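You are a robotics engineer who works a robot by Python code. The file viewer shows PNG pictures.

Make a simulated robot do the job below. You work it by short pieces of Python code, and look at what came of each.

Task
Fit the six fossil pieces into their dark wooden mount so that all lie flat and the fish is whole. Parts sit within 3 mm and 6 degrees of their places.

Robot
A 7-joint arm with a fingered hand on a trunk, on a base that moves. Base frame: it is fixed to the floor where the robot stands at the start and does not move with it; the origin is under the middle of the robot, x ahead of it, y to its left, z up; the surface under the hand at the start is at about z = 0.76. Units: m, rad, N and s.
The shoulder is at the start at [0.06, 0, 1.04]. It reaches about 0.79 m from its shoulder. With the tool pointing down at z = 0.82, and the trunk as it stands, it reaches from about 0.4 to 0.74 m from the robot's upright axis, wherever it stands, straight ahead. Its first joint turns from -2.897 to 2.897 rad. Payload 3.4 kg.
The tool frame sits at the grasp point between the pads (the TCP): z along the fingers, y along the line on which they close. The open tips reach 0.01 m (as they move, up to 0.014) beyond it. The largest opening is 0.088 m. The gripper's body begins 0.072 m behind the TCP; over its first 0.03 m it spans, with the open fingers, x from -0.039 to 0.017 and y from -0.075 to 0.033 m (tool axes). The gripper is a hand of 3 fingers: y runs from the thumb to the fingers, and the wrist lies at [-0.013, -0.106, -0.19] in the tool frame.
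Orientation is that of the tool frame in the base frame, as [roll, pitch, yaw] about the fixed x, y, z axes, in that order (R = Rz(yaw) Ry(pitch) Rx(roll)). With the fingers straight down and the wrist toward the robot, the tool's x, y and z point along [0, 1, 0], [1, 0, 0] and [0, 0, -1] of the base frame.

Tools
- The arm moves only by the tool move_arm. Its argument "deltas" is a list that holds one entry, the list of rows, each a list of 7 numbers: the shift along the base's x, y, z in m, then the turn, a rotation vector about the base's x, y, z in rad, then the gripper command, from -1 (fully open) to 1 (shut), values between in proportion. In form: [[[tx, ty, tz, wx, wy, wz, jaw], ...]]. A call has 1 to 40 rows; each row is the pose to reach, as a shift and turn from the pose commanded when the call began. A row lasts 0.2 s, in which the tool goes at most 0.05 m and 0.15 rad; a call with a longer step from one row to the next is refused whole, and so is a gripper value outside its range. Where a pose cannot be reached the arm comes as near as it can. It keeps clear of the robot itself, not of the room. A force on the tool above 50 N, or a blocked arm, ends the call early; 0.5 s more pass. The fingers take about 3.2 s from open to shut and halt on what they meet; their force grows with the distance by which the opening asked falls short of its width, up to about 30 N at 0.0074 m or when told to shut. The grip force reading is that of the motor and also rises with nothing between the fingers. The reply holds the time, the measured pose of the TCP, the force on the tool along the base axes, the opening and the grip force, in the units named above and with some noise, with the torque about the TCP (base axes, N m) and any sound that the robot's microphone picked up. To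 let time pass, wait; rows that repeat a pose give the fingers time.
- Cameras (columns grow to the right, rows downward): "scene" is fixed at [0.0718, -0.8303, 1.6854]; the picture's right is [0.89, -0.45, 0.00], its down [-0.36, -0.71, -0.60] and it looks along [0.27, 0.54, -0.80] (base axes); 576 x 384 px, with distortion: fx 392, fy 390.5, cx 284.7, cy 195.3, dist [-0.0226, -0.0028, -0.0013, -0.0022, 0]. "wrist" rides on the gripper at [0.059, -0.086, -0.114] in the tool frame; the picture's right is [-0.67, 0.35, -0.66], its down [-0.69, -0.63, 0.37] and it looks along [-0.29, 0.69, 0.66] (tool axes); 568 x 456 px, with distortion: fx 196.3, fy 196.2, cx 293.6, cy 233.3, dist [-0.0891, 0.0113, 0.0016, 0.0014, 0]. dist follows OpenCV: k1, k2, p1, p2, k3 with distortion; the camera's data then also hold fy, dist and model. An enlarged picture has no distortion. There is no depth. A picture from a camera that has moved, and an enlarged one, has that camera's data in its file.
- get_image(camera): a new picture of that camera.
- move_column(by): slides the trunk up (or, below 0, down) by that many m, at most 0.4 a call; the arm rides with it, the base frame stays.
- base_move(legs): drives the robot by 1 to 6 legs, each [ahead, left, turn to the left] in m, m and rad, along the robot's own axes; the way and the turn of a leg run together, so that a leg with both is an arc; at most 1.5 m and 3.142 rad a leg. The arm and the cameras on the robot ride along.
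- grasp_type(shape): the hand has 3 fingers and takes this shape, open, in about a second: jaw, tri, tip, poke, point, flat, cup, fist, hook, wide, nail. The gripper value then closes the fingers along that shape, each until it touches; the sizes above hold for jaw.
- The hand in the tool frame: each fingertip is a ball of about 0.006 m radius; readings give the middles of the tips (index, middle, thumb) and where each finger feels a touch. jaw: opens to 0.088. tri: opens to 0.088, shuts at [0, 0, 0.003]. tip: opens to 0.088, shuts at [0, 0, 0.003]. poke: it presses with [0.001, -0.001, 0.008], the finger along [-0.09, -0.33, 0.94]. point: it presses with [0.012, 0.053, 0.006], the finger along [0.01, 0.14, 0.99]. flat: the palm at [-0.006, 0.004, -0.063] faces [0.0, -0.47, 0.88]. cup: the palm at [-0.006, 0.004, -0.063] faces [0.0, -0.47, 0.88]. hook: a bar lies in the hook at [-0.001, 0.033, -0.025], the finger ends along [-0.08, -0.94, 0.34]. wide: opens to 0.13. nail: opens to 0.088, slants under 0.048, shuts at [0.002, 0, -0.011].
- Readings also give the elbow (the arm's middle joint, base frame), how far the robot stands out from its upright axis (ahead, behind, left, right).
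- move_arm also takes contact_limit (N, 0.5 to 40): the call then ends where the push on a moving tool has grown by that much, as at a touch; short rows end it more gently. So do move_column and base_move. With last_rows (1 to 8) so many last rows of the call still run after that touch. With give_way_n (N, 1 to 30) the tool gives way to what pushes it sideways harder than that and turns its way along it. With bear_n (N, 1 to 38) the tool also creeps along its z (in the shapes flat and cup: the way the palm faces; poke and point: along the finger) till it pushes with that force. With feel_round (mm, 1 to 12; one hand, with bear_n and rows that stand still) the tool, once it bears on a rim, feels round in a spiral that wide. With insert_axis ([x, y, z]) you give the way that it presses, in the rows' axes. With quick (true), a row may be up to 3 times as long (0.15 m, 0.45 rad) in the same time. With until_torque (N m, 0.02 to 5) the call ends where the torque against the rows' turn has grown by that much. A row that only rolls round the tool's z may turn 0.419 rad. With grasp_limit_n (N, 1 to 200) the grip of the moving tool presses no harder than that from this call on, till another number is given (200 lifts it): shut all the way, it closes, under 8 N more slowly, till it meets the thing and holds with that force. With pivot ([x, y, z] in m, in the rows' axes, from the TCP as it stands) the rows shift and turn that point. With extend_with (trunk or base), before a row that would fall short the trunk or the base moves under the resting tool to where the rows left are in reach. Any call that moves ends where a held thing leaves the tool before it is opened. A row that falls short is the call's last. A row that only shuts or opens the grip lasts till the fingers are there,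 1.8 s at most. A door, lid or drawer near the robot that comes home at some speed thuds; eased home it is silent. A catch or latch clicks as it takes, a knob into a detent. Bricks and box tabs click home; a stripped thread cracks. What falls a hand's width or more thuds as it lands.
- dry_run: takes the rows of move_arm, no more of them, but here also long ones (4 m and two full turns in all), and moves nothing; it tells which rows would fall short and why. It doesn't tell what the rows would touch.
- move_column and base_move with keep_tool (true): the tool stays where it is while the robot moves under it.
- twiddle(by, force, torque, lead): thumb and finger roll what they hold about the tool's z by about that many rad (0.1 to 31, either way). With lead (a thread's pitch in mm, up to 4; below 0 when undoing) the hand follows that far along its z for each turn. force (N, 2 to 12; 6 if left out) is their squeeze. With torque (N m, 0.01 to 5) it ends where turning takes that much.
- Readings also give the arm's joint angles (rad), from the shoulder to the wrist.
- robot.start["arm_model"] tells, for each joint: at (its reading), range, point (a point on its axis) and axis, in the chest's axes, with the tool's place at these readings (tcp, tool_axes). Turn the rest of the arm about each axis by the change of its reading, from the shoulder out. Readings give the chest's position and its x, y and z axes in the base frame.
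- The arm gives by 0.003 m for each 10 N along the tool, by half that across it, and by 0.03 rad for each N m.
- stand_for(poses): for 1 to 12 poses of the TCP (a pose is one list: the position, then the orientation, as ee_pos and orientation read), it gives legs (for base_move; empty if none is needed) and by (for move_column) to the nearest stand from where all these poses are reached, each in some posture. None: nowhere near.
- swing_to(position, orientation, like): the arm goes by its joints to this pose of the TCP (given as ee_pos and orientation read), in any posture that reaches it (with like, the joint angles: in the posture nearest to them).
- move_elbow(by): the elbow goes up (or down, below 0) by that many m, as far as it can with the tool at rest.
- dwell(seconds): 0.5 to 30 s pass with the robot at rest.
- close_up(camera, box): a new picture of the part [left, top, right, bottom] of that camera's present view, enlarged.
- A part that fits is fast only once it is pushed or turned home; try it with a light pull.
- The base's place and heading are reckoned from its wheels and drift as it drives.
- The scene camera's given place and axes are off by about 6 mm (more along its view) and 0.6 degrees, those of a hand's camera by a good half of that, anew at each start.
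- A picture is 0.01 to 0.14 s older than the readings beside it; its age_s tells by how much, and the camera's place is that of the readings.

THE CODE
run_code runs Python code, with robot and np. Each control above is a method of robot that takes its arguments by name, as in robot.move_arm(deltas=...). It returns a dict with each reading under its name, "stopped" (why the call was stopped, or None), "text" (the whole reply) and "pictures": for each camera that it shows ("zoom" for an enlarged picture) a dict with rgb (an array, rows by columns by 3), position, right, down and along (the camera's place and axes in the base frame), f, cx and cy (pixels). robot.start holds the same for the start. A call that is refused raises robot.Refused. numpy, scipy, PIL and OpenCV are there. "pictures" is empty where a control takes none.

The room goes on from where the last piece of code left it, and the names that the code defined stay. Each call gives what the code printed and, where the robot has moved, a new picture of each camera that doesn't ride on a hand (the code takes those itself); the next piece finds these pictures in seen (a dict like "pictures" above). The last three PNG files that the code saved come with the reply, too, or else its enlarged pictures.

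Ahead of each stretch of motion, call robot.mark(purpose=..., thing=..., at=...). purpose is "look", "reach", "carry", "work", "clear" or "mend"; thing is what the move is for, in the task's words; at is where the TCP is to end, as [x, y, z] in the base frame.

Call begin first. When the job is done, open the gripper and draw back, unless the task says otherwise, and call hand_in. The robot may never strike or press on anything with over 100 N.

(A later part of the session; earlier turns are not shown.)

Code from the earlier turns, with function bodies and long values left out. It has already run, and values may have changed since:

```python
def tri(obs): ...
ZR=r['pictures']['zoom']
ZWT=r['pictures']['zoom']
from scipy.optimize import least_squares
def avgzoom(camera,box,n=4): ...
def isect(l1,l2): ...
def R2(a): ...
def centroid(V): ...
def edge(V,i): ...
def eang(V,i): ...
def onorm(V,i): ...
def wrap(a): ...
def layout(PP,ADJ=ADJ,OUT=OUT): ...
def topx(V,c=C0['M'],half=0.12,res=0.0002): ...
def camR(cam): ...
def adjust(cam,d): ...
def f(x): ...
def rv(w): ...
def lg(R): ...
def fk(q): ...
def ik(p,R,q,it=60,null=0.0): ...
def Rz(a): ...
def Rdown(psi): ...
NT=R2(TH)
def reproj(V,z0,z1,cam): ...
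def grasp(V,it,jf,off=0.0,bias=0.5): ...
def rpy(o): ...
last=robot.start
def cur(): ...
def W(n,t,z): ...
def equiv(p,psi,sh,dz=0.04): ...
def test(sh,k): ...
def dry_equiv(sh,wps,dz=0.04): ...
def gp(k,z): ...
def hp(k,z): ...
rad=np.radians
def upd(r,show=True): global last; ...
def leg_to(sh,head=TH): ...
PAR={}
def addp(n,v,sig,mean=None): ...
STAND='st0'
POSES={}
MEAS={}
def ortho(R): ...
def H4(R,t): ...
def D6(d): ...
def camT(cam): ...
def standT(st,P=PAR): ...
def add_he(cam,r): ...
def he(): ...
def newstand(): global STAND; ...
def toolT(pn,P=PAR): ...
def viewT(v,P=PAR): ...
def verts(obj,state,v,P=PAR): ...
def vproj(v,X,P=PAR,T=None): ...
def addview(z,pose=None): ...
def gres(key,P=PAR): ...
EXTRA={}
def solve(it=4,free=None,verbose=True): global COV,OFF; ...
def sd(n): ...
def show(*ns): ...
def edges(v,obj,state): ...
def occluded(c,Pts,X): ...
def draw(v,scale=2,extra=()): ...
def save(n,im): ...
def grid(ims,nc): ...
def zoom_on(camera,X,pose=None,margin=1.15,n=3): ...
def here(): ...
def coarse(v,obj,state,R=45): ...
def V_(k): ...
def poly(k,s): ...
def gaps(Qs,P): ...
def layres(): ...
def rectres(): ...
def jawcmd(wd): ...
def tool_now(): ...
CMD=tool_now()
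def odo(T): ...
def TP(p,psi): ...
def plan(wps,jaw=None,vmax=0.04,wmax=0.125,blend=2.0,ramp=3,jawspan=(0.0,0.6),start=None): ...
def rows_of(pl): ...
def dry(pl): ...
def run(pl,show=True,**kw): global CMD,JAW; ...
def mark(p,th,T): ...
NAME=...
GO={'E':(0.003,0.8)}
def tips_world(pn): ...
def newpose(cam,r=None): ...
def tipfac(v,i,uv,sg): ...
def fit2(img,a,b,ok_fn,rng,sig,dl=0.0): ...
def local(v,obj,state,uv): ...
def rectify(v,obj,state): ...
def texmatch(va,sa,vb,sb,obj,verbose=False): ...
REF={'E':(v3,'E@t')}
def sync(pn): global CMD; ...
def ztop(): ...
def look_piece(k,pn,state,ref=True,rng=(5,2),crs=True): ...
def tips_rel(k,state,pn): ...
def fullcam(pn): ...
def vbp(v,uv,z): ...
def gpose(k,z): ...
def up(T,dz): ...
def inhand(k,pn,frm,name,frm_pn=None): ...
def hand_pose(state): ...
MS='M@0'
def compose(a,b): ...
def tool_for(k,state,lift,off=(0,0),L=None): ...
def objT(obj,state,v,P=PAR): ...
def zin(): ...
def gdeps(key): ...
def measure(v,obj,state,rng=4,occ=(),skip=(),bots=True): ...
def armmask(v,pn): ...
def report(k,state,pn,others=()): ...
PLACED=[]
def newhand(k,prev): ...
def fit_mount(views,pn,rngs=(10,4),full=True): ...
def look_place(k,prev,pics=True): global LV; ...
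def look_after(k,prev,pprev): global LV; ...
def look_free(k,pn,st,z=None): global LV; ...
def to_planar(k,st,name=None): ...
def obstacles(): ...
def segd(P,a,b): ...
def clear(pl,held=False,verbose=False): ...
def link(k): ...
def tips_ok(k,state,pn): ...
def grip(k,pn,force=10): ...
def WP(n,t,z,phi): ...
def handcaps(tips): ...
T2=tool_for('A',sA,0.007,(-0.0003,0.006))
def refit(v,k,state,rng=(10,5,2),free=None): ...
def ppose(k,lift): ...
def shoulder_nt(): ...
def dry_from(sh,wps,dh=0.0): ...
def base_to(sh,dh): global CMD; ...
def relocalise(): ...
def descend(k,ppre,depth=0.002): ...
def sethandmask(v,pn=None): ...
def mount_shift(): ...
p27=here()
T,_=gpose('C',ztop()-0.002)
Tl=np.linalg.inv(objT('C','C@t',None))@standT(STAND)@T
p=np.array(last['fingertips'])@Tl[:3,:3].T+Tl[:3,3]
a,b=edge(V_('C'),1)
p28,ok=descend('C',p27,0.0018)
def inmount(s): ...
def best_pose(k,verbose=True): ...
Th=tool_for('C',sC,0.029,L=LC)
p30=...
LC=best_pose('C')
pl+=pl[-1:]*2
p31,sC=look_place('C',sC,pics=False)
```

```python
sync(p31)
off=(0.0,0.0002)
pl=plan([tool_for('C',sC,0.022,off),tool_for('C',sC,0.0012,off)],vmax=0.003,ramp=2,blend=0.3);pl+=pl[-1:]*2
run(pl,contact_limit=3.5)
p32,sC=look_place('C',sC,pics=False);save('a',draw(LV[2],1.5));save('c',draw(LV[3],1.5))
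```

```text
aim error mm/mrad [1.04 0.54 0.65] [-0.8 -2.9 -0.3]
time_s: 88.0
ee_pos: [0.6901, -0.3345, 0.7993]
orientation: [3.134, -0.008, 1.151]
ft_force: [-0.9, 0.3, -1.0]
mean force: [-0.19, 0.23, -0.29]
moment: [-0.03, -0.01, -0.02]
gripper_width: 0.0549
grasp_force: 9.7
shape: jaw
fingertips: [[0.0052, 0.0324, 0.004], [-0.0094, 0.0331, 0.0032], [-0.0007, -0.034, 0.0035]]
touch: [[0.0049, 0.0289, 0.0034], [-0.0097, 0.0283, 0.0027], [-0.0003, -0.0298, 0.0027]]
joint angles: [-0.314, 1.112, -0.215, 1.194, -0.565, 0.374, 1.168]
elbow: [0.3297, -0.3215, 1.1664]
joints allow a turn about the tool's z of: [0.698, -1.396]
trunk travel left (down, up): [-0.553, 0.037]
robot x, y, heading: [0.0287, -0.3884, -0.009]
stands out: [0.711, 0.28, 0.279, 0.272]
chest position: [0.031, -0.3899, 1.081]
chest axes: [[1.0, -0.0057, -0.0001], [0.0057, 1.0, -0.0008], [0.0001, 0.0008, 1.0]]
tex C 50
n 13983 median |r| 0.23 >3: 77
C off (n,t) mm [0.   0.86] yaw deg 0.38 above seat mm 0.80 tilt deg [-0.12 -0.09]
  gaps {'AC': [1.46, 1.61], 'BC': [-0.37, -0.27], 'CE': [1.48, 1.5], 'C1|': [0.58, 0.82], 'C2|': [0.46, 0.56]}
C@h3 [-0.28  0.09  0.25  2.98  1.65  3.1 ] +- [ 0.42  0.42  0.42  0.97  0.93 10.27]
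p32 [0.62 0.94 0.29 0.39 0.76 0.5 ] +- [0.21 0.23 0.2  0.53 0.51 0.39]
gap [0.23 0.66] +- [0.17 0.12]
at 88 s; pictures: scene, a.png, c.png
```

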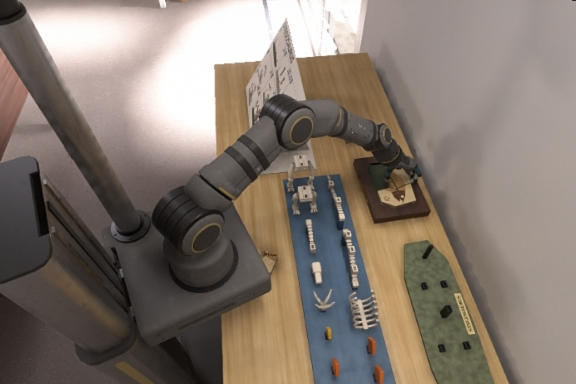

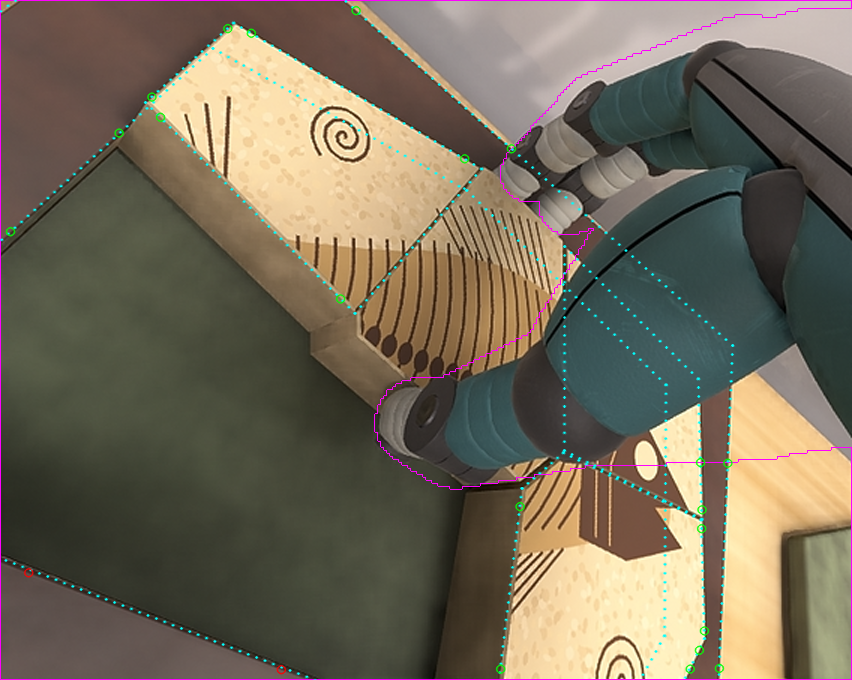

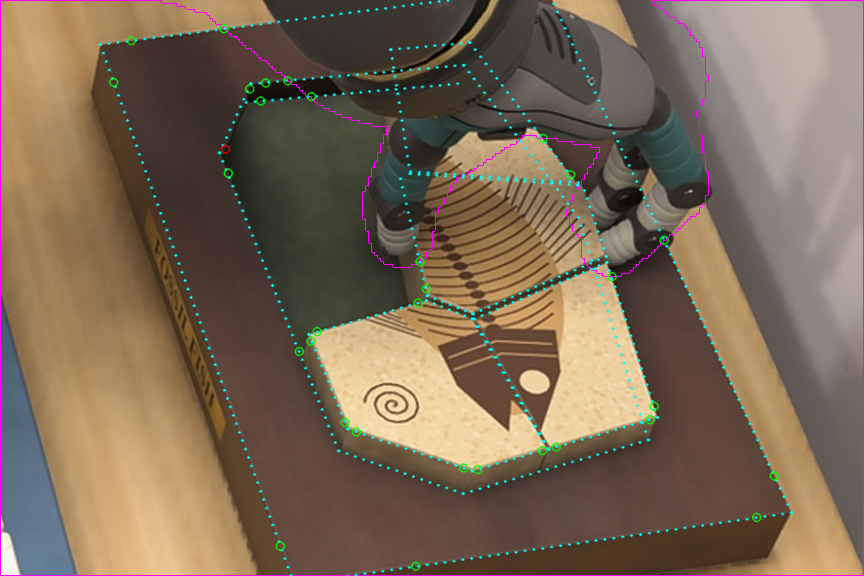

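```python
def renew(k,views=()):
    i=[o for o,_ in PLACED].index(k);old=PLACED[i][1];new=old+'i';addp(new,PAR[old],[.02,.02,.3]);PLACED[i]=(k,new)
    EXTRA['stay'+new]=([old,new],lambda:(PAR[new]-PAR[old])/[.001,.001,.02])
    for v in views:
        if (v['id'],k,old) in MEAS: MEAS[(v['id'],k,new)]=MEAS.pop((v['id'],k,old))
        texmatch(*REF[k],v,new,k)
renew('B',LV);solve(it=3);report('B',PLACED[2][1],p32);report('C',sC,p32,PLACED)
sync(p32)
T=tool_for('C',sC,0.0002,(0.0003,-0.0002))
run([(T,1.0)]*4)
p33,sC=look_place('C',sC,pics=False);save('c',draw(LV[3],1.5))
```

```text
n 13986 median |r| 0.23 >3: 77
B off (n,t) mm [-0.16  0.55] yaw deg 0.18 above seat mm 0.00 tilt deg [0. 0.]
  gaps {'B1|': [0.61, 0.56], 'B2|': [0.13, 0.2]}
C off (n,t) mm [0.1  0.94] yaw deg 0.37 above seat mm 0.73 tilt deg [-0.14 -0.08]
  gaps {'AC': [1.5, 1.64], 'BC': [-0.28, -0.16], 'CE': [1.61, 1.63], 'C1|': [0.48, 0.72], 'C2|': [0.33, 0.44]}
aim error mm/mrad [ 0.55  0.86 -0.51] [-1.4 -2.8  3.1]
time_s: 88.9
ee_pos: [0.6884, -0.3328, 0.7981]
orientation: [-3.138, -0.005, 1.141]
ft_force: [0.1, 0.4, -0.8]
mean force: [-0.16, 0.27, -0.88]
moment: [0.01, 0.0, 0.0]
gripper_width: 0.0549
grasp_force: 9.9
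shape: jaw
fingertips: [[0.0052, 0.0324, 0.004], [-0.0094, 0.0331, 0.0032], [-0.0007, -0.034, 0.0035]]
touch: [[0.0055, 0.0285, 0.0039], [-0.0095, 0.0287, 0.0032], [-0.0007, -0.0305, 0.0028]]
joint angles: [-0.307, 1.112, -0.206, 1.19, -0.56, 0.386, 1.162]
elbow: [0.3303, -0.3251, 1.1645]
joints allow a turn about the tool's z of: [0.698, -1.571]
trunk travel left (down, up): [-0.553, 0.037]
robot x, y, heading: [0.0287, -0.3884, -0.009]
stands out: [0.71, 0.28, 0.279, 0.272]
chest position: [0.0311, -0.3899, 1.081]
chest axes: [[1.0, -0.0058, -0.0002], [0.0058, 1.0, -0.0008], [0.0002, 0.0008, 1.0]]
tex C 50
n 15138 median |r| 0.23 >3: 81
C off (n,t) mm [-0.25 -0.41] yaw deg -0.13 above seat mm 0.11 tilt deg [ 0.22 -0.03]
  gaps {'AC': [0.6, 0.3], 'BC': [1.39, 1.03], 'CE': [0.18, 0.33], 'C1|': [0.98, 0.99], 'C2|': [1.11, 1.18]}
C@h4 [ 0.06  0.04  0.03 -1.34 -1.26  0.26] +- [ 0.42  0.42  0.42  0.97  0.93 10.18]
p33 [ 0.5  -0.08 -0.04 -1.57  0.49 -0.14] +- [0.2  0.22 0.19 0.55 0.51 0.4 ]
gap [0.21 0.68] +- [0.17 0.12]
at 89 s; pictures: scene, c.png
```

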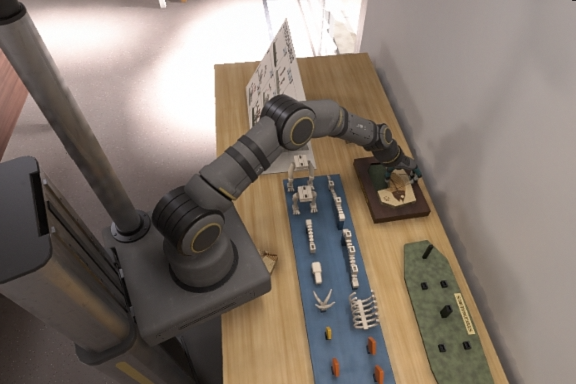

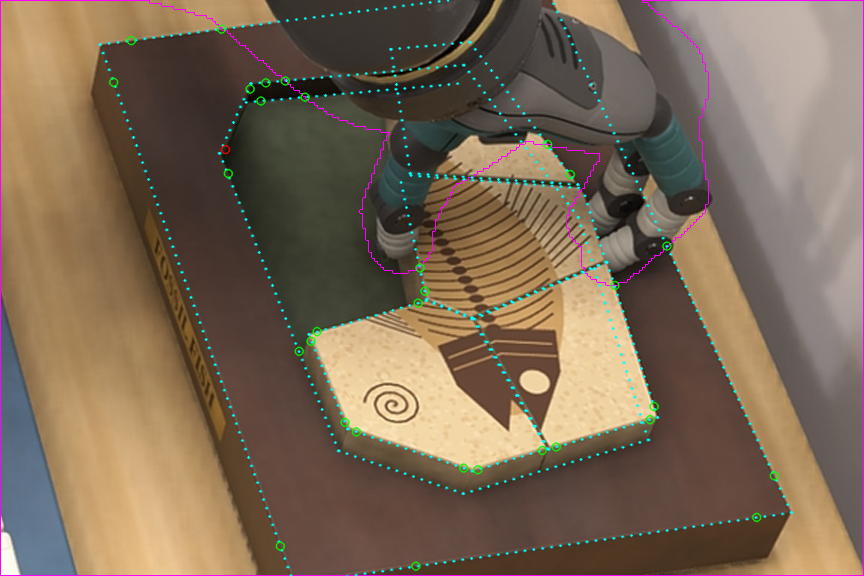

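```python
T=CMD.copy();T[:3,3]+=W(0.0008,0.0,-0.0002)
run([(T,1.0)]*3,show=False);print(last['mean force'])
Tu=WP(0.74,-0.09,0.95,2);mark('clear',NAME['C'],Tu)
run([(CMD,jawcmd(0.07))],show=False)
pl=plan([up(CMD,0.04),Tu],vmax=0.03,ramp=2);pl+=pl[-1:];run(pl)
p34,fC=look_after('C',sC,p33);look_free('C',p34,fC,zin());show('gap')
```

```text
[-1.26, -0.5, 0.41]
time_s: 93.5
ee_pos: [0.6593, -0.3324, 0.9516]
orientation: [-3.14, -0.005, 1.25]
ft_force: [-0.5, -0.1, 0.6]
moment: [0.02, -0.05, -0.02]
gripper_width: 0.071
grasp_force: 0.1
shape: jaw
fingertips: [[0.0062, 0.0413, 0.0036], [-0.0091, 0.0405, 0.0031], [0.0003, -0.0416, 0.0031]]
joint angles: [-0.223, 0.649, -0.07, 1.445, -0.506, 0.522, 0.871]
elbow: [0.2736, -0.3536, 1.2678]
joints allow a turn about the tool's z of: [1.047, -1.745]
trunk travel left (down, up): [-0.553, 0.037]
robot x, y, heading: [0.0287, -0.3884, -0.009]
stands out: [0.687, 0.28, 0.279, 0.272]
chest position: [0.0309, -0.39, 1.081]
chest axes: [[1.0, -0.0058, 0.0], [0.0058, 1.0, -0.0007], [0.0, 0.0007, 1.0]]
tex C 66
n 16812 median |r| 0.24 >3: 87
C off (n,t) mm [ 0.35 -0.14] yaw deg -0.24 above seat mm 0.04 tilt deg [ 0.02 -0.07]
  gaps {'AC': [0.71, 0.32], 'BC': [1.01, 0.56], 'CE': [0.79, 0.97], 'C1|': [0.38, 0.33], 'C2|': [0.41, 0.47]}
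gap [0.2 0.7] +- [0.17 0.12]
at 94 s; pictures: scene, a.png, b.png, c.png
```

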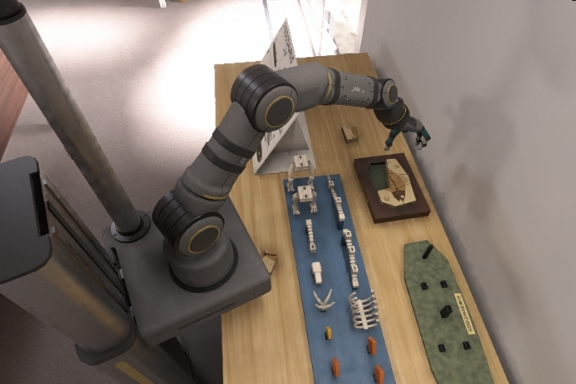

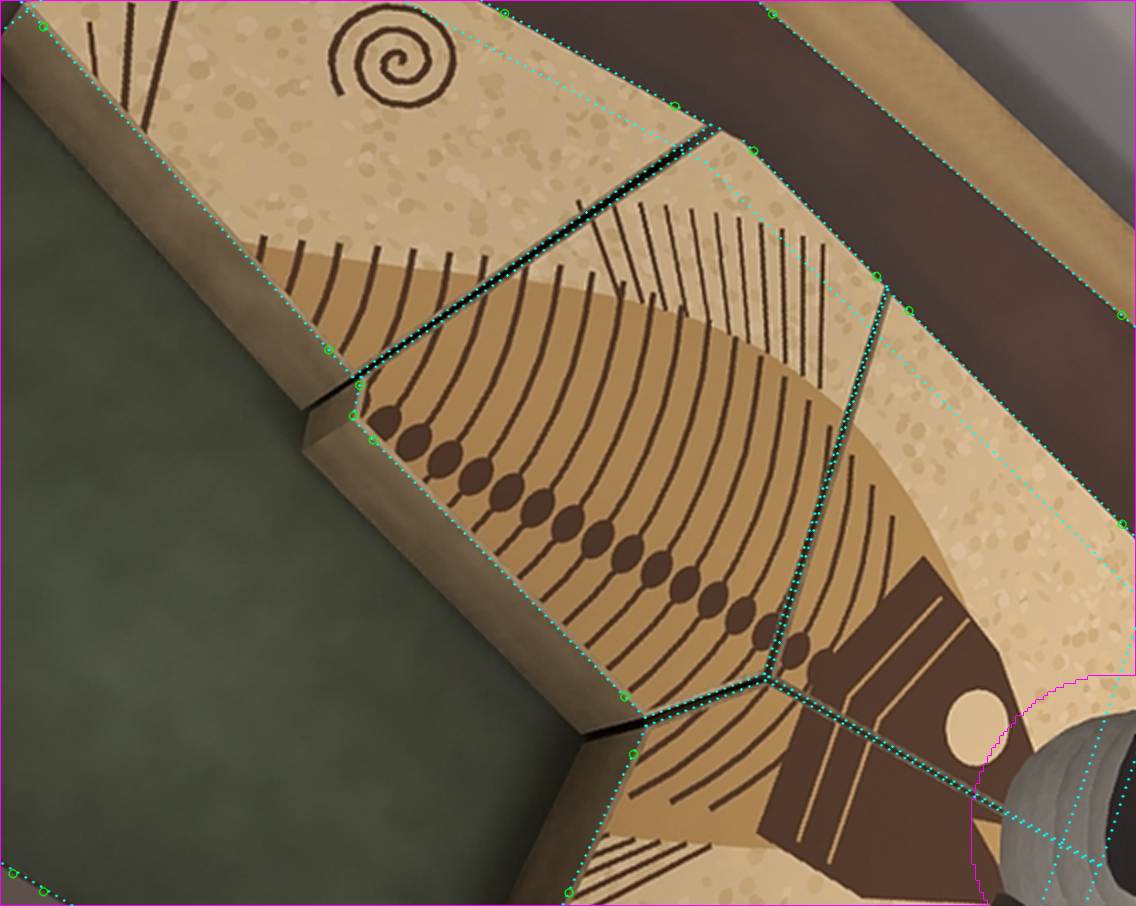

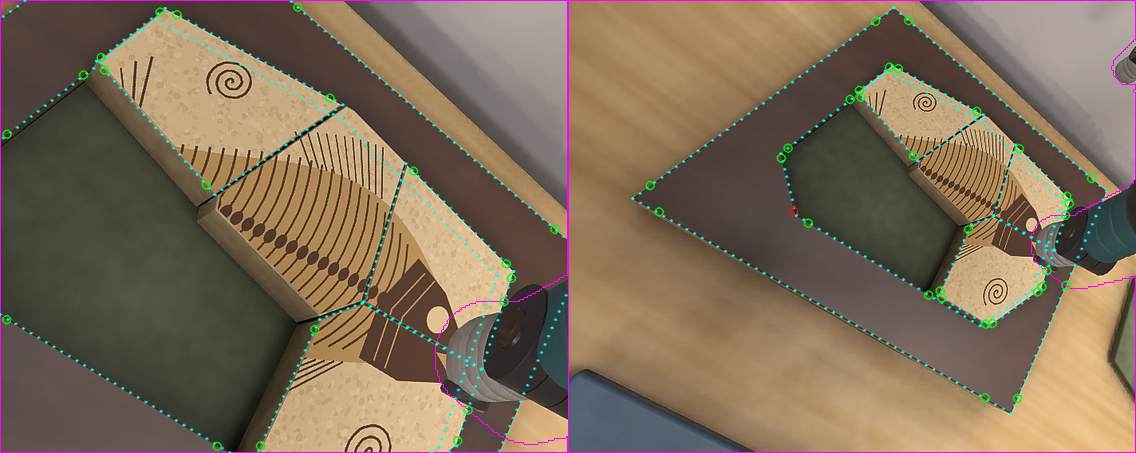

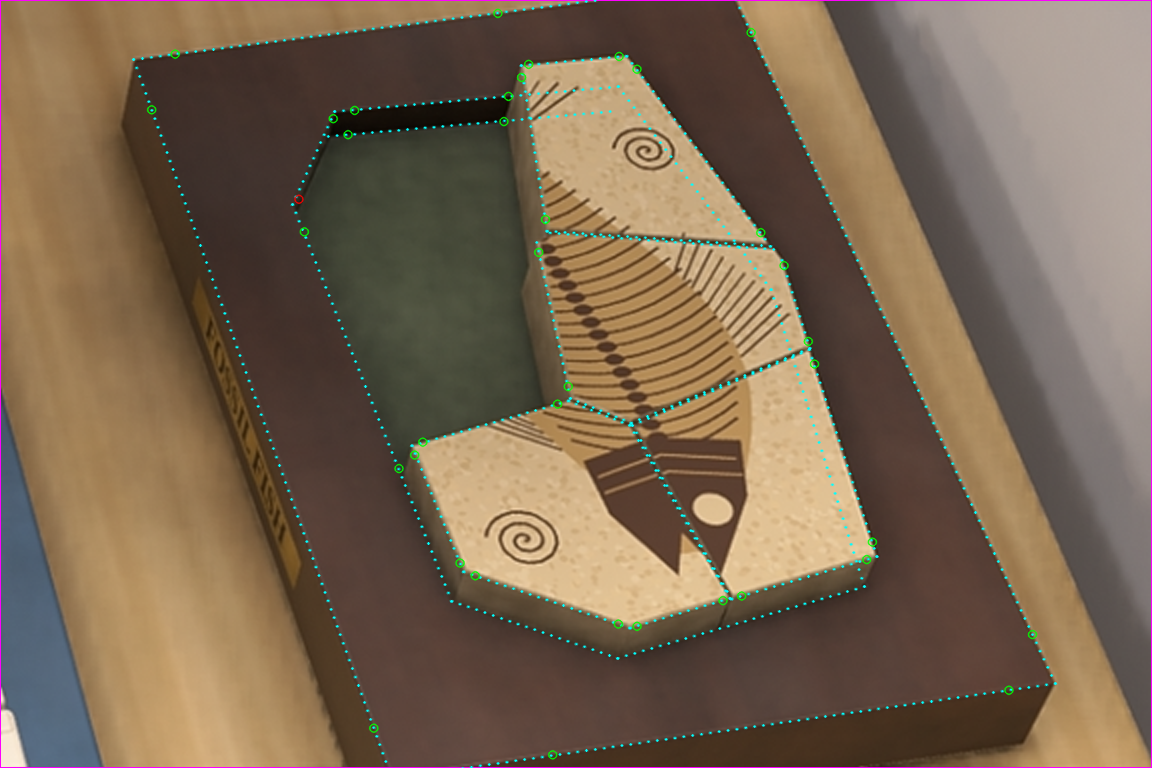

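```python
to_planar('C',fC);sync(p34);mount_shift()
wD=[WP(0.58,-0.27,0.97,60),WP(0.42,-0.31,0.95,130),gpose('D',0.88)[0],gpose('D',0.778)[0],gpose('D',0.9)[0],WP(0.55,-0.2,0.96,120),ppose('D',0.1),ppose('D',0)]
wF=[ppose('D',0.07),gpose('F',0.86)[0],gpose('F',0.778)[0],gpose('F',0.85)[0],ppose('F',0.04),ppose('F',0.01)]
def clear_from(sh,wps,dh):
    global last
    S=np.linalg.inv(standT(STAND));a=(S@np.r_[W(*shoulder_nt(),0),1])[:3];b=(S@np.r_[W(*sh,0),1])[:3];A=np.linalg.inv(H4(Rz(-dh),a-Rz(-dh)@b))
    keep=last;Ch=A@H4(ortho(np.array(last['chest axes']).T),last['chest position']);last=dict(last);last['chest axes']=Ch[:3,:3].T;last['chest position']=Ch[:3,3]
    try: clear(plan(wps,start=A@CMD,blend=0.5))
    finally: last=keep
for dh in (0,15):
    for sh in [(0.21,-0.11),(0.2,-0.14),(0.19,-0.17),(0.185,-0.19),(0.21,-0.16),(0.23,-0.13)]:
        dry_from(sh,wD+wF,rad(dh))
        if dh==0: clear_from(sh,wD+wF[:3],0.0)
save('a',seen['scene']['rgb'])
```

```text
n 16812 median |r| 0.24 >3: 77
aim error mm/mrad [-1.95  0.25  0.73] [ 4.8  2.5 -3.6]
mount corner shifts px (0.6 mm each) [array([-0.08, -0.1 ], dtype=float32), array([-0.02, -0.  ], dtype=float32), array([-0.26,  0.25], dtype=float32)]
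(0.21, -0.11) 0 every row is in reach
24 [ 1.73  0.48  0.75  2.09 -0.36  1.38 -3.  ] 0.0014
25 [ 1.81  0.52  0.84  2.18 -0.48  1.33 -3.  ] 0.0021
30 [ 1.73  0.56  0.75  2.21 -0.53  1.25 -3.  ] 0.0013
31 [ 1.91  0.5   0.96  2.21 -0.5   1.37 -3.  ] 0.0024
{'sign': (0.023, 'fore', 55), 'hip1': (0.069, 'fing', 38), 'hip2': (0.075, 'fing', 34), 'kit': (0.028, 'wrist', 28), 'post': (0.155, 'fore', 45), 'wall': (0.079, 'fing', 0)} end q [ 0.28  1.17  0.37  1.23  0.48  0.67 -1.7 ]
(0.2, -0.14) 0 every row is in reach
25 [ 1.63  0.46  0.74  2.25 -0.4   1.25 -3.  ] 0.0013
30 [ 1.62  0.46  0.73  2.25 -0.4   1.24 -3.  ] 0.0022
31 [ 1.65  0.39  0.8   2.21 -0.32  1.33 -3.  ] 0.0015
{'sign': (0.016, 'fore', 55), 'hip1': (0.07, 'fing', 38), 'hip2': (0.074, 'fing', 34), 'kit': (0.041, 'wrist', 28), 'post': (0.152, 'fore', 45), 'wall': (0.08, 'fore', 44)} end q [ 0.16  1.22  0.3   1.08  0.52  0.72 -1.65]
(0.19, -0.17) 0 every row is in reach
30 [ 1.46  0.33  0.68  2.25 -0.21  1.3  -3.  ] 0.0019
{'sign': (0.009, 'fore', 54), 'hip1': (0.07, 'fing', 37), 'hip2': (0.074, 'fing', 33), 'kit': (0.037, 'wrist', 27), 'post': (0.152, 'fore', 44), 'wall': (0.08, 'fore', 43)} end q [ 0.06  1.31  0.24  0.88  0.54  0.78 -1.57]
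(0.185, -0.19) 0 would fall short: row 3, 4, 5, 6 (row 3: the arm would meet the robot's body; short by 0.02 m and 0.105 rad; a
{'sign': (0.006, 'fore', 53), 'hip1': (0.069, 'fing', 36), 'hip2': (0.075, 'fing', 32), 'kit': (0.029, 'wrist', 26), 'post': (0.154, 'fore', 43), 'wall': (0.08, 'fore', 42)} end q [ 0.    1.39  0.21  0.73  0.53  0.83 -1.5 ]
(0.21, -0.16) 0 every row is in reach
30 [ 1.71  0.33  0.86  2.32 -0.3   1.28 -3.  ] 0.006
{'sign': (0.023, 'fore', 54), 'hip1': (0.07, 'fing', 37), 'hip2': (0.075, 'fing', 33), 'kit': (0.03, 'wrist', 27), 'post': (0.154, 'fore', 44), 'wall': (0.08, 'fing', 0)} end q [ 0.13  1.22  0.31  1.09  0.52  0.68 -1.61]
(0.23, -0.13) 0 every row is in reach
24 [ 1.82  0.41  0.83  2.23 -0.36  1.32 -3.  ] 0.0021
25 [ 1.89  0.45  0.91  2.31 -0.48  1.27 -3.  ] 0.0019
30 [ 1.8   0.48  0.81  2.33 -0.51  1.21 -3.  ] 0.0013
31 [ 1.99  0.42  1.04  2.31 -0.45  1.33 -3.  ] 0.0027
{'sign': (0.036, 'fore', 55), 'hip1': (0.07, 'fing', 38), 'hip2': (0.075, 'fing', 34), 'kit': (0.032, 'wrist', 28), 'post': (0.154, 'fore', 45), 'wall': (0.06, 'fing', 0)} end q [ 0.26  1.13  0.4   1.31  0.48  0.6  -1.68]
(0.21, -0.11) 15 every row is in reach
(0.2, -0.14) 15 every row is in reach
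(0.19, -0.17) 15 every row is in reach
(0.185, -0.19) 15 every row is in reach
(0.21, -0.16) 15 every row is in reach
(0.23, -0.13) 15 every row is in reach
at 94 s; pictures: scene, a.png
```

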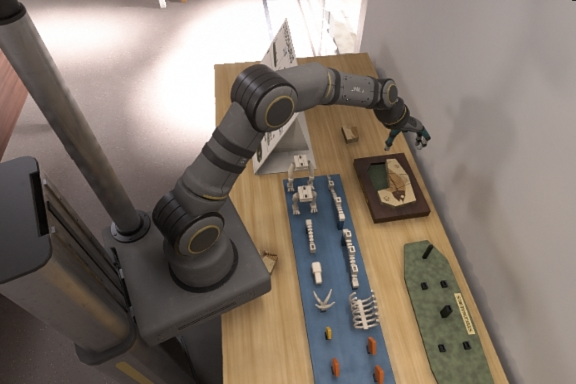

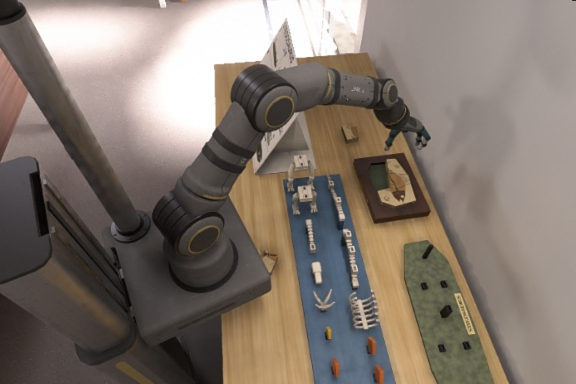

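```python
def base_to(sh,dh,keep=False):
    global CMD
    x,y,h=last['robot x, y, heading'];S=np.linalg.inv(standT(STAND));a=(S@np.r_[W(*shoulder_nt(),0),1])[:2];b=(S@np.r_[W(*sh,0),1])[:2]
    tgt=b+R2(dh)@(np.array([x,y])-a);d=R2(-h)@(tgt-[x,y]);th=dh
    V=np.eye(2) if abs(th)<1e-6 else np.array([[np.sin(th),-(1-np.cos(th))],[1-np.cos(th),np.sin(th)]])/th
    leg=[*map(float,np.linalg.solve(V,d)),float(th)];print(leg)
    upd(robot.base_move(legs=[leg],**({'keep_tool':True} if keep else {})))
    x1,y1,h1=last['robot x, y, heading']
    if not keep: CMD=H4(Rz(h1),[x1,y1,0])@np.linalg.inv(H4(Rz(h),[x,y,0]))@CMD
    newstand()
GO['D']=(0.0,0.5)
mark('reach',NAME['D'],gpose('D',0.779)[0])
base_to((0.205,-0.14),0.0,keep=True)
p35=relocalise();print(shoulder_nt());sync(p35)
T,wd=gpose('D',0.83);print(wd)
pl=plan([WP(0.60,-0.26,0.96,62),WP(0.44,-0.315,0.945,122),up(T,0.06),T],jaw=jawcmd(wd+0.017),blend=3);pl+=pl[-1:]*2
clear(pl+[(gpose('D',0.778)[0],0)]);dry(pl+[(gpose('D',0.778)[0],pl[-1][1])])
```

```text
[0.049044755921394116, 0.19623476795783482, 0.0]
time_s: 98.0
ee_pos: [0.6576, -0.3376, 0.9529]
orientation: [-3.14, -0.007, 1.246]
ft_force: [0.5, -0.3, 0.5]
moment: [0.01, 0.01, -0.02]
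gripper_width: 0.071
grasp_force: 0.1
shape: jaw
fingertips: [[0.0062, 0.0413, 0.0036], [-0.0091, 0.0405, 0.0031], [0.0003, -0.0416, 0.0031]]
joint angles: [0.4, 0.511, 0.162, 1.674, -0.295, 0.33, 0.281]
elbow: [0.2853, -0.2602, 1.2895]
trunk travel left (down, up): [-0.553, 0.037]
robot x, y, heading: [0.0788, -0.2005, -0.009]
stands out: [0.638, 0.279, 0.273, 0.25]
chest position: [0.0792, -0.1994, 1.0807]
chest axes: [[1.0, -0.009, -0.0001], [0.009, 1.0, -0.0009], [0.0001, 0.0009, 1.0]]
[5. 2.]
n 17332 median |r| 0.24 >3: 76
st3 [ 1.09 -4.02 -0.94] +- [1.73 2.01 2.49]
p35 [-0.4   0.15  0.3   0.2   0.92 -0.2 ] +- [1.13 1.38 1.12 1.61 1.21 1.59]
[ 0.2033 -0.1423]
aim error mm/mrad [-1.41 -5.96  0.28] [-0.2 -1.  -3.7]
0.05318204058454796
{'sign': (0.123, 'cam', 1), 'hip1': (0.15, 'fing', 12), 'hip2': (0.1, 'wrist', 29), 'kit': (0.024, 'wrist', 29), 'post': (0.158, 'fing', 7), 'wall': (0.065, 'fing', 0)} end q [ 1.35  0.76  0.42  2.18 -0.49  0.98 -2.92]
30 rows: every row is in reach
at 98 s; pictures: scene, a.png
```

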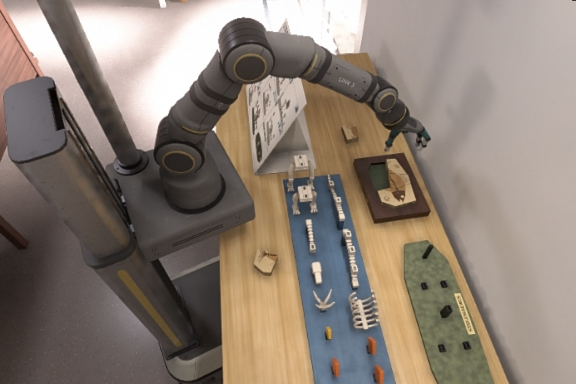

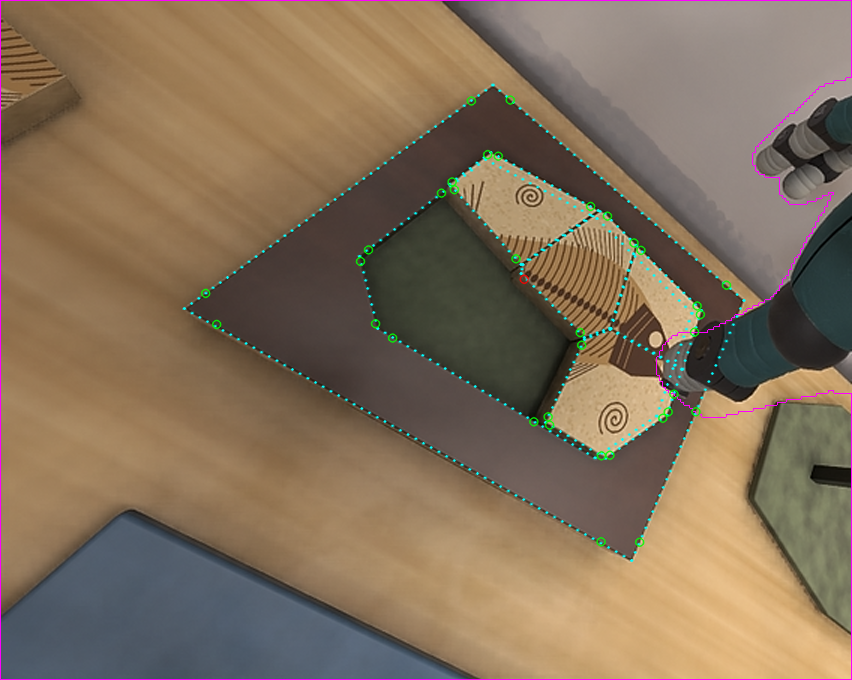

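```python
dS,dW=PAR['dS'],PAR['dW']
hs=[T2((816,413),(936,603),ZR),T2((826,476),(966,679),ZR),T2((836,526),(998,733),ZR)];print(hs)
if max(h[0][2] for h in hs)<0.835:
    mark('reach',NAME['D'],gpose('D',0.779)[0]);run(pl)
    p36=here();vd=look_piece('D',p36,'D@t');REF['D']=(vd,'D@t');link('D');show(p36,STAND,'gap');tips_rel('D','D@t',p36)
    save('a',draw(vd));save('w',POSES[p36]['full']['rgb'])
    dry(plan([gpose('D',ztop()-0.002)[0]],vmax=0.02))
```

```text
Traceback (most recent call last):
  File "code61", line 3, in <module>
    hs=[T2((816,413),(936,603),ZR),T2((826,476),(966,679),ZR),T2((836,526),(998,733),ZR)];print(hs)
        ~~^^^^^^^^^^^^^^^^^^^^^^^^
TypeError: 'numpy.ndarray' object is not callable
at 98 s; pictures: none, as the robot has not moved
```

```python
tri2=lambda a,b:tri([(adjust(ZR,dS),np.array(a)/2),(adjust(ZWT,dW),np.array(b)/2)])
hs=[tri2((816,413),(936,603)),tri2((826,476),(966,679)),tri2((836,526),(998,733))];print(hs)
if max(h[0][2] for h in hs)<0.835:
    mark('reach',NAME['D'],gpose('D',0.779)[0]);run(pl)
    p36=here();vd=look_piece('D',p36,'D@t');REF['D']=(vd,'D@t');link('D');show(p36,STAND,'gap');tips_rel('D','D@t',p36)
    save('a',draw(vd));save('w',POSES[p36]['full']['rgb'])
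    dry(plan([gpose('D',ztop()-0.002)[0]],vmax=0.02))
```

```text
[(array([ 0.3791, -0.3582,  0.8113]), array([0., 0.])), (array([ 0.3561, -0.4216,  0.797 ]), array([0.0002, 0.0002])), (array([ 0.3376, -0.4742,  0.7964]), array([0., 0.]))]
time_s: 104.6
ee_pos: [0.2322, -0.3875, 0.8301]
orientation: [3.141, -0.003, -2.317]
ft_force: [0.4, -0.9, 0.1]
mean force: [-0.15, 0.05, -0.16]
moment: [0.0, -0.01, -0.02]
gripper_width: 0.071
grasp_force: 0.1
shape: jaw
fingertips: [[0.0062, 0.0413, 0.0036], [-0.0091, 0.0405, 0.0031], [0.0003, -0.0416, 0.0031]]
joint angles: [1.995, 1.007, 1.117, 2.241, -0.894, 1.415, -2.557]
elbow: [0.0713, -0.4234, 1.2098]
joints allow a turn about the tool's z of: [1.396, -1.047]
trunk travel left (down, up): [-0.553, 0.037]
robot x, y, heading: [0.0788, -0.2007, -0.009]
stands out: [0.297, 0.279, 0.273, 0.317]
chest position: [0.0762, -0.2011, 1.0791]
chest axes: [[1.0, -0.009, 0.0008], [0.009, 1.0, 0.0001], [-0.0008, -0.0001, 1.0]]
coarse [ -4. -10.]
71 71 71 71 71 n 18056 median |r| 0.24 >3: 76
p36 [ 0.53  0.07 -0.56  0.94  2.29 -0.23] +- [0.5  0.6  0.5  0.97 0.84 0.93]
st3 [ 2.65 -4.18 -0.42] +- [1.07 1.05 1.86]
gap [0.17 0.74] +- [0.17 0.12]
index centre off face 15.9, below top -45.1, along 33.7 of 46.2
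middle centre off face 13.8, below top -45.6, along 18.5 of 46.2
thumb centre off face 14.4, below top -45.7, along 30.1 of 50.3
6 rows: every row is in reach
at 105 s; pictures: scene, a.png, w.png
```

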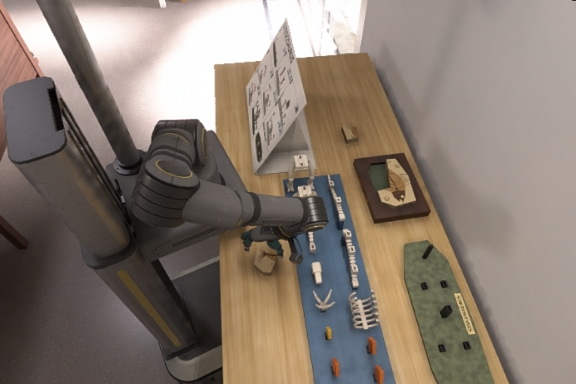

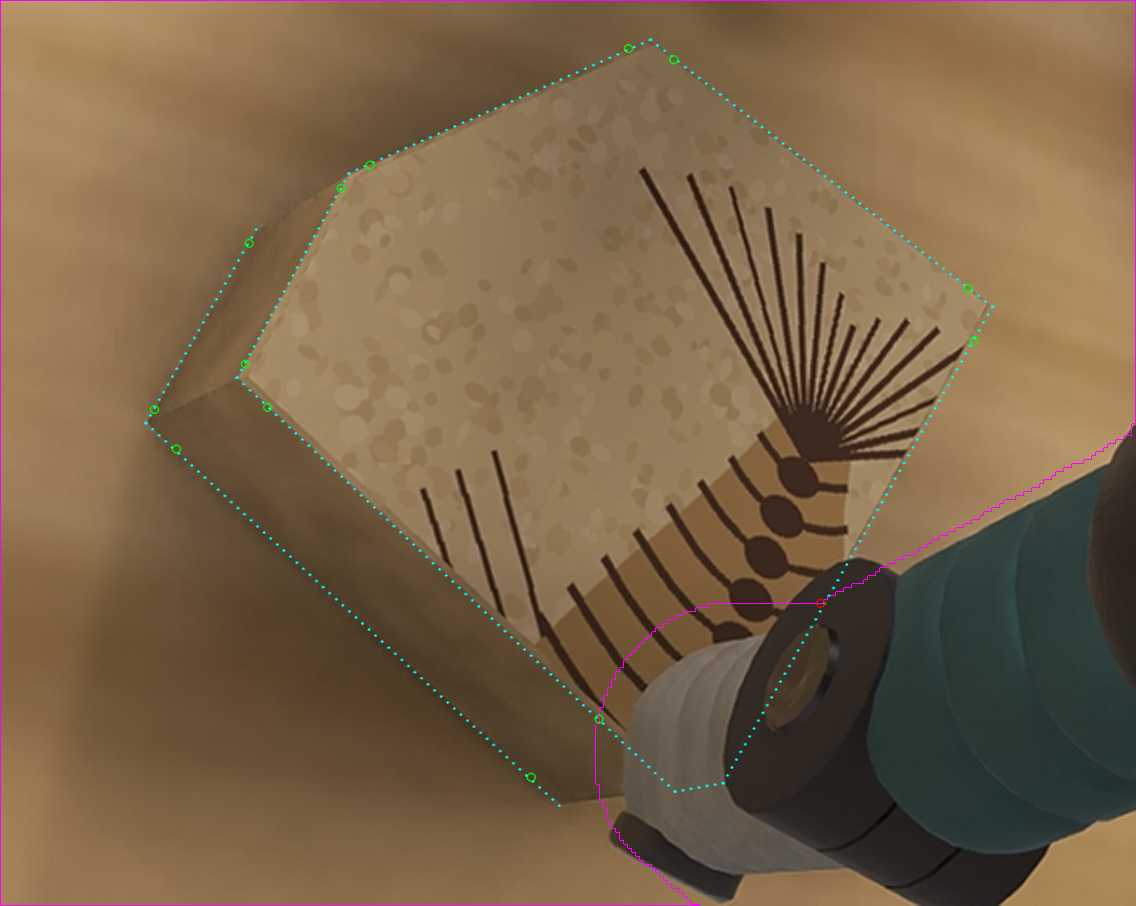

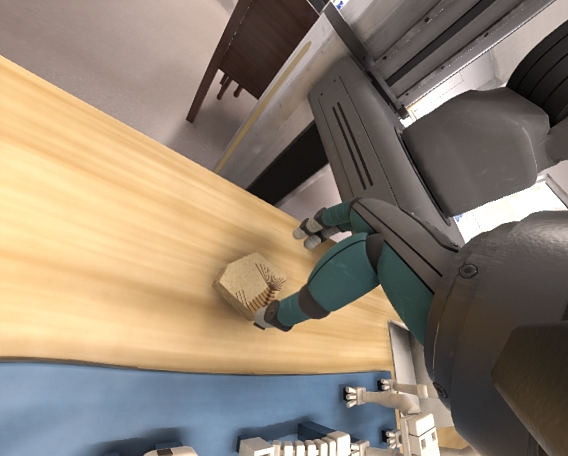

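```python
GO['D']=(0.001,0.6)
p37,ok=descend('D',p36,0.0018)
if ok: p38,sD=grip('D',p37)
```

```text
aim error mm/mrad [-2.57  0.18 -0.5 ] [-3.3  2.3  1.6]
tex D 58
index centre off face 14.4, below top 5.3, along 34.1 of 46.2
middle centre off face 12.4, below top 4.7, along 18.9 of 46.2
thumb centre off face 15.8, below top 4.9, along 30.8 of 50.3
time_s: 107.9
ee_pos: [0.233, -0.388, 0.7804]
orientation: [3.139, 0.006, -2.308]
ft_force: [-0.1, 0.5, 0.2]
mean force: [-0.06, -0.08, -0.15]
moment: [-0.02, 0.02, 0.0]
gripper_width: 0.0473
grasp_force: 10.0
shape: jaw
fingertips: [[0.0049, 0.0288, 0.0023], [-0.0092, 0.0308, 0.0025], [0.0, -0.0313, 0.0017]]
touch: [[0.0047, 0.0261, 0.0026], [-0.0082, 0.027, 0.0033], [0.0008, -0.0269, 0.0022]]
joint angles: [1.906, 1.14, 0.976, 2.178, -1.021, 1.347, -2.532]
elbow: [0.0811, -0.4424, 1.1694]
joints allow a turn about the tool's z of: [1.571, -1.222]
trunk travel left (down, up): [-0.553, 0.037]
robot x, y, heading: [0.0788, -0.2007, -0.009]
stands out: [0.297, 0.279, 0.273, 0.318]
chest position: [0.0762, -0.2011, 1.0789]
chest axes: [[1.0, -0.009, 0.0008], [0.009, 1.0, 0.0002], [-0.0008, -0.0002, 1.0]]
tex D 51
D@h0 [-0.72 -1.47  0.21 -3.73  1.2  -9.13] +- [0.07 0.05 0.09 1.12 1.05 0.56]
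index centre off face 3.5, below top 4.1, along 33.9 of 46.2
middle centre off face 4.5, below top 4.2, along 19.7 of 46.2
thumb centre off face 3.9, below top 3.8, along 30.1 of 50.3
at 108 s; pictures: scene, a.png, b.png
```

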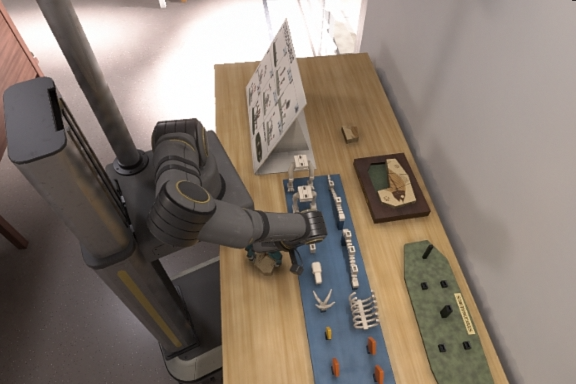

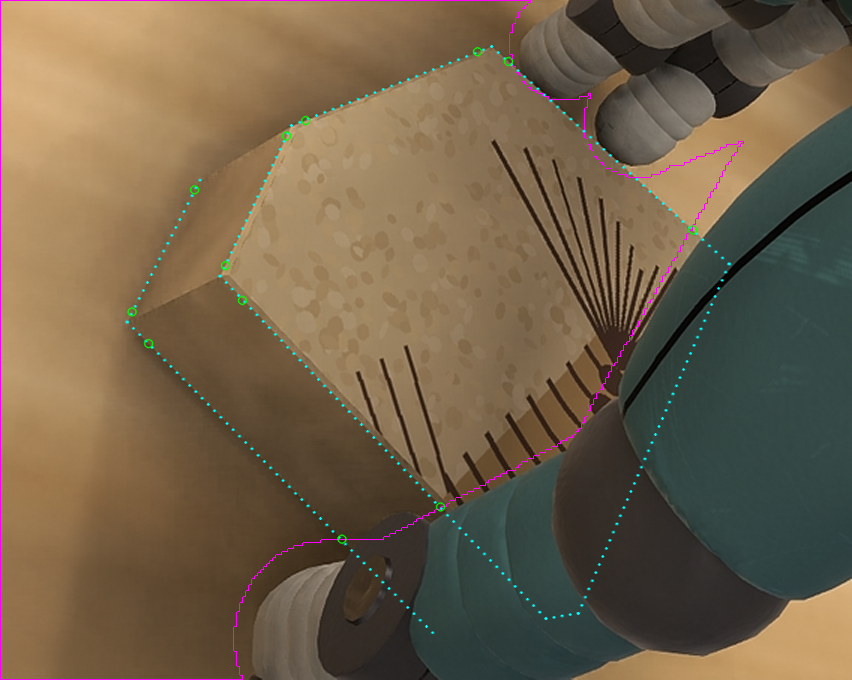

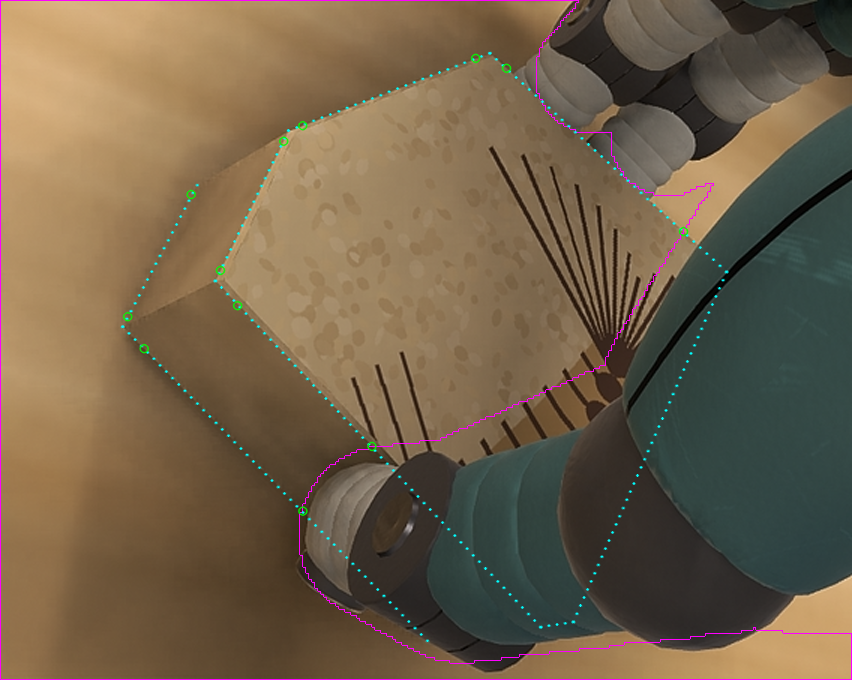

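```python
LD=best_pose('D')
Th=tool_for('D',sD,0.029,L=LD)
pl=plan([up(CMD,0.07),WP(0.41,-0.295,0.935,140),WP(0.6,-0.21,0.95,105),WP(0.71,-0.06,0.92,87),up(Th,0.04),Th],blend=3);pl+=pl[-1:]*2
clear(pl+[(tool_for('D',sD,0),1.0)],held=True)
if dry(pl+[(tool_for('D',sD,0),1.0)]):
    mark('carry',NAME['D'],tool_for('D',sD,0));run(pl)
    p39,sD=look_place('D',sD);tips_rel('D',sD,p39)
```

```text
best off [-0.37 -0.22] deg 0.44 gaps [0.33 0.27 0.45 0.6  0.23 0.78 0.34 0.55 0.75 1.16]
{'sign': (0.131, 'piece', 22), 'hip1': (0.1, 'fing', 10), 'hip2': (0.071, 'piece2', 9), 'kit': (0.034, 'wrist', 0), 'post': (0.148, 'fore', 22), 'wall': (0.083, 'fore', 21)} end q [ 0.59  1.23  0.49  1.06  0.24  0.9  -1.72]
23 rows: every row is in reach
time_s: 112.9
ee_pos: [0.6623, -0.2692, 0.8249]
orientation: [3.137, 0.007, 2.724]
ft_force: [-0.8, -0.4, -1.0]
mean force: [0.1, 0.19, -1.05]
moment: [0.05, -0.01, 0.0]
gripper_width: 0.0469
grasp_force: 9.8
shape: jaw
fingertips: [[0.0041, 0.0295, 0.0031], [-0.009, 0.0304, 0.0041], [0.0, -0.0313, 0.0017]]
touch: [[0.0044, 0.0244, 0.0032], [-0.0098, 0.0254, 0.0024], [-0.001, -0.027, 0.0016]]
joint angles: [0.805, 1.337, 0.956, 1.087, -0.335, 0.946, -1.426]
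elbow: [0.3351, -0.3701, 1.1215]
joints allow a turn about the tool's z of: [3.142, -0.349]
trunk travel left (down, up): [-0.553, 0.037]
robot x, y, heading: [0.0788, -0.2007, -0.009]
stands out: [0.624, 0.279, 0.273, 0.25]
chest position: [0.0789, -0.1996, 1.0796]
chest axes: [[1.0, -0.009, -0.0001], [0.009, 1.0, -0.0001], [0.0001, 0.0001, 1.0]]
tex D 45
n 19346 median |r| 0.24 >3: 86
D off (n,t) mm [1.13 0.97] yaw deg 0.88 above seat mm 28.70 tilt deg [0.07 0.23]
  gaps {'BD': [-1.08, -0.74], 'CD': [0.66, 0.83], 'D0|': [0.72, 1.59], 'D1|': [1.8, 2.15], 'D5|': [-0.64, 0.08]}
D@h1 [ 0.34 -0.54  0.03  1.95  2.91  3.9 ] +- [ 0.45  0.45  0.42  1.29  1.21 11.48]
p39 [-0.03 -0.33  0.08 -1.51 -1.91 -0.29] +- [0.35 0.43 0.34 0.77 0.65 0.73]
gap [0.21 0.7 ] +- [0.16 0.12]
index centre off face 4.5, below top 4.9, along 33.5 of 46.2
middle centre off face 4.5, below top 5.8, along 20.3 of 46.2
thumb centre off face 3.6, below top 3.8, along 29.5 of 50.4
at 113 s; pictures: scene, a.png, b.png, c.png
```

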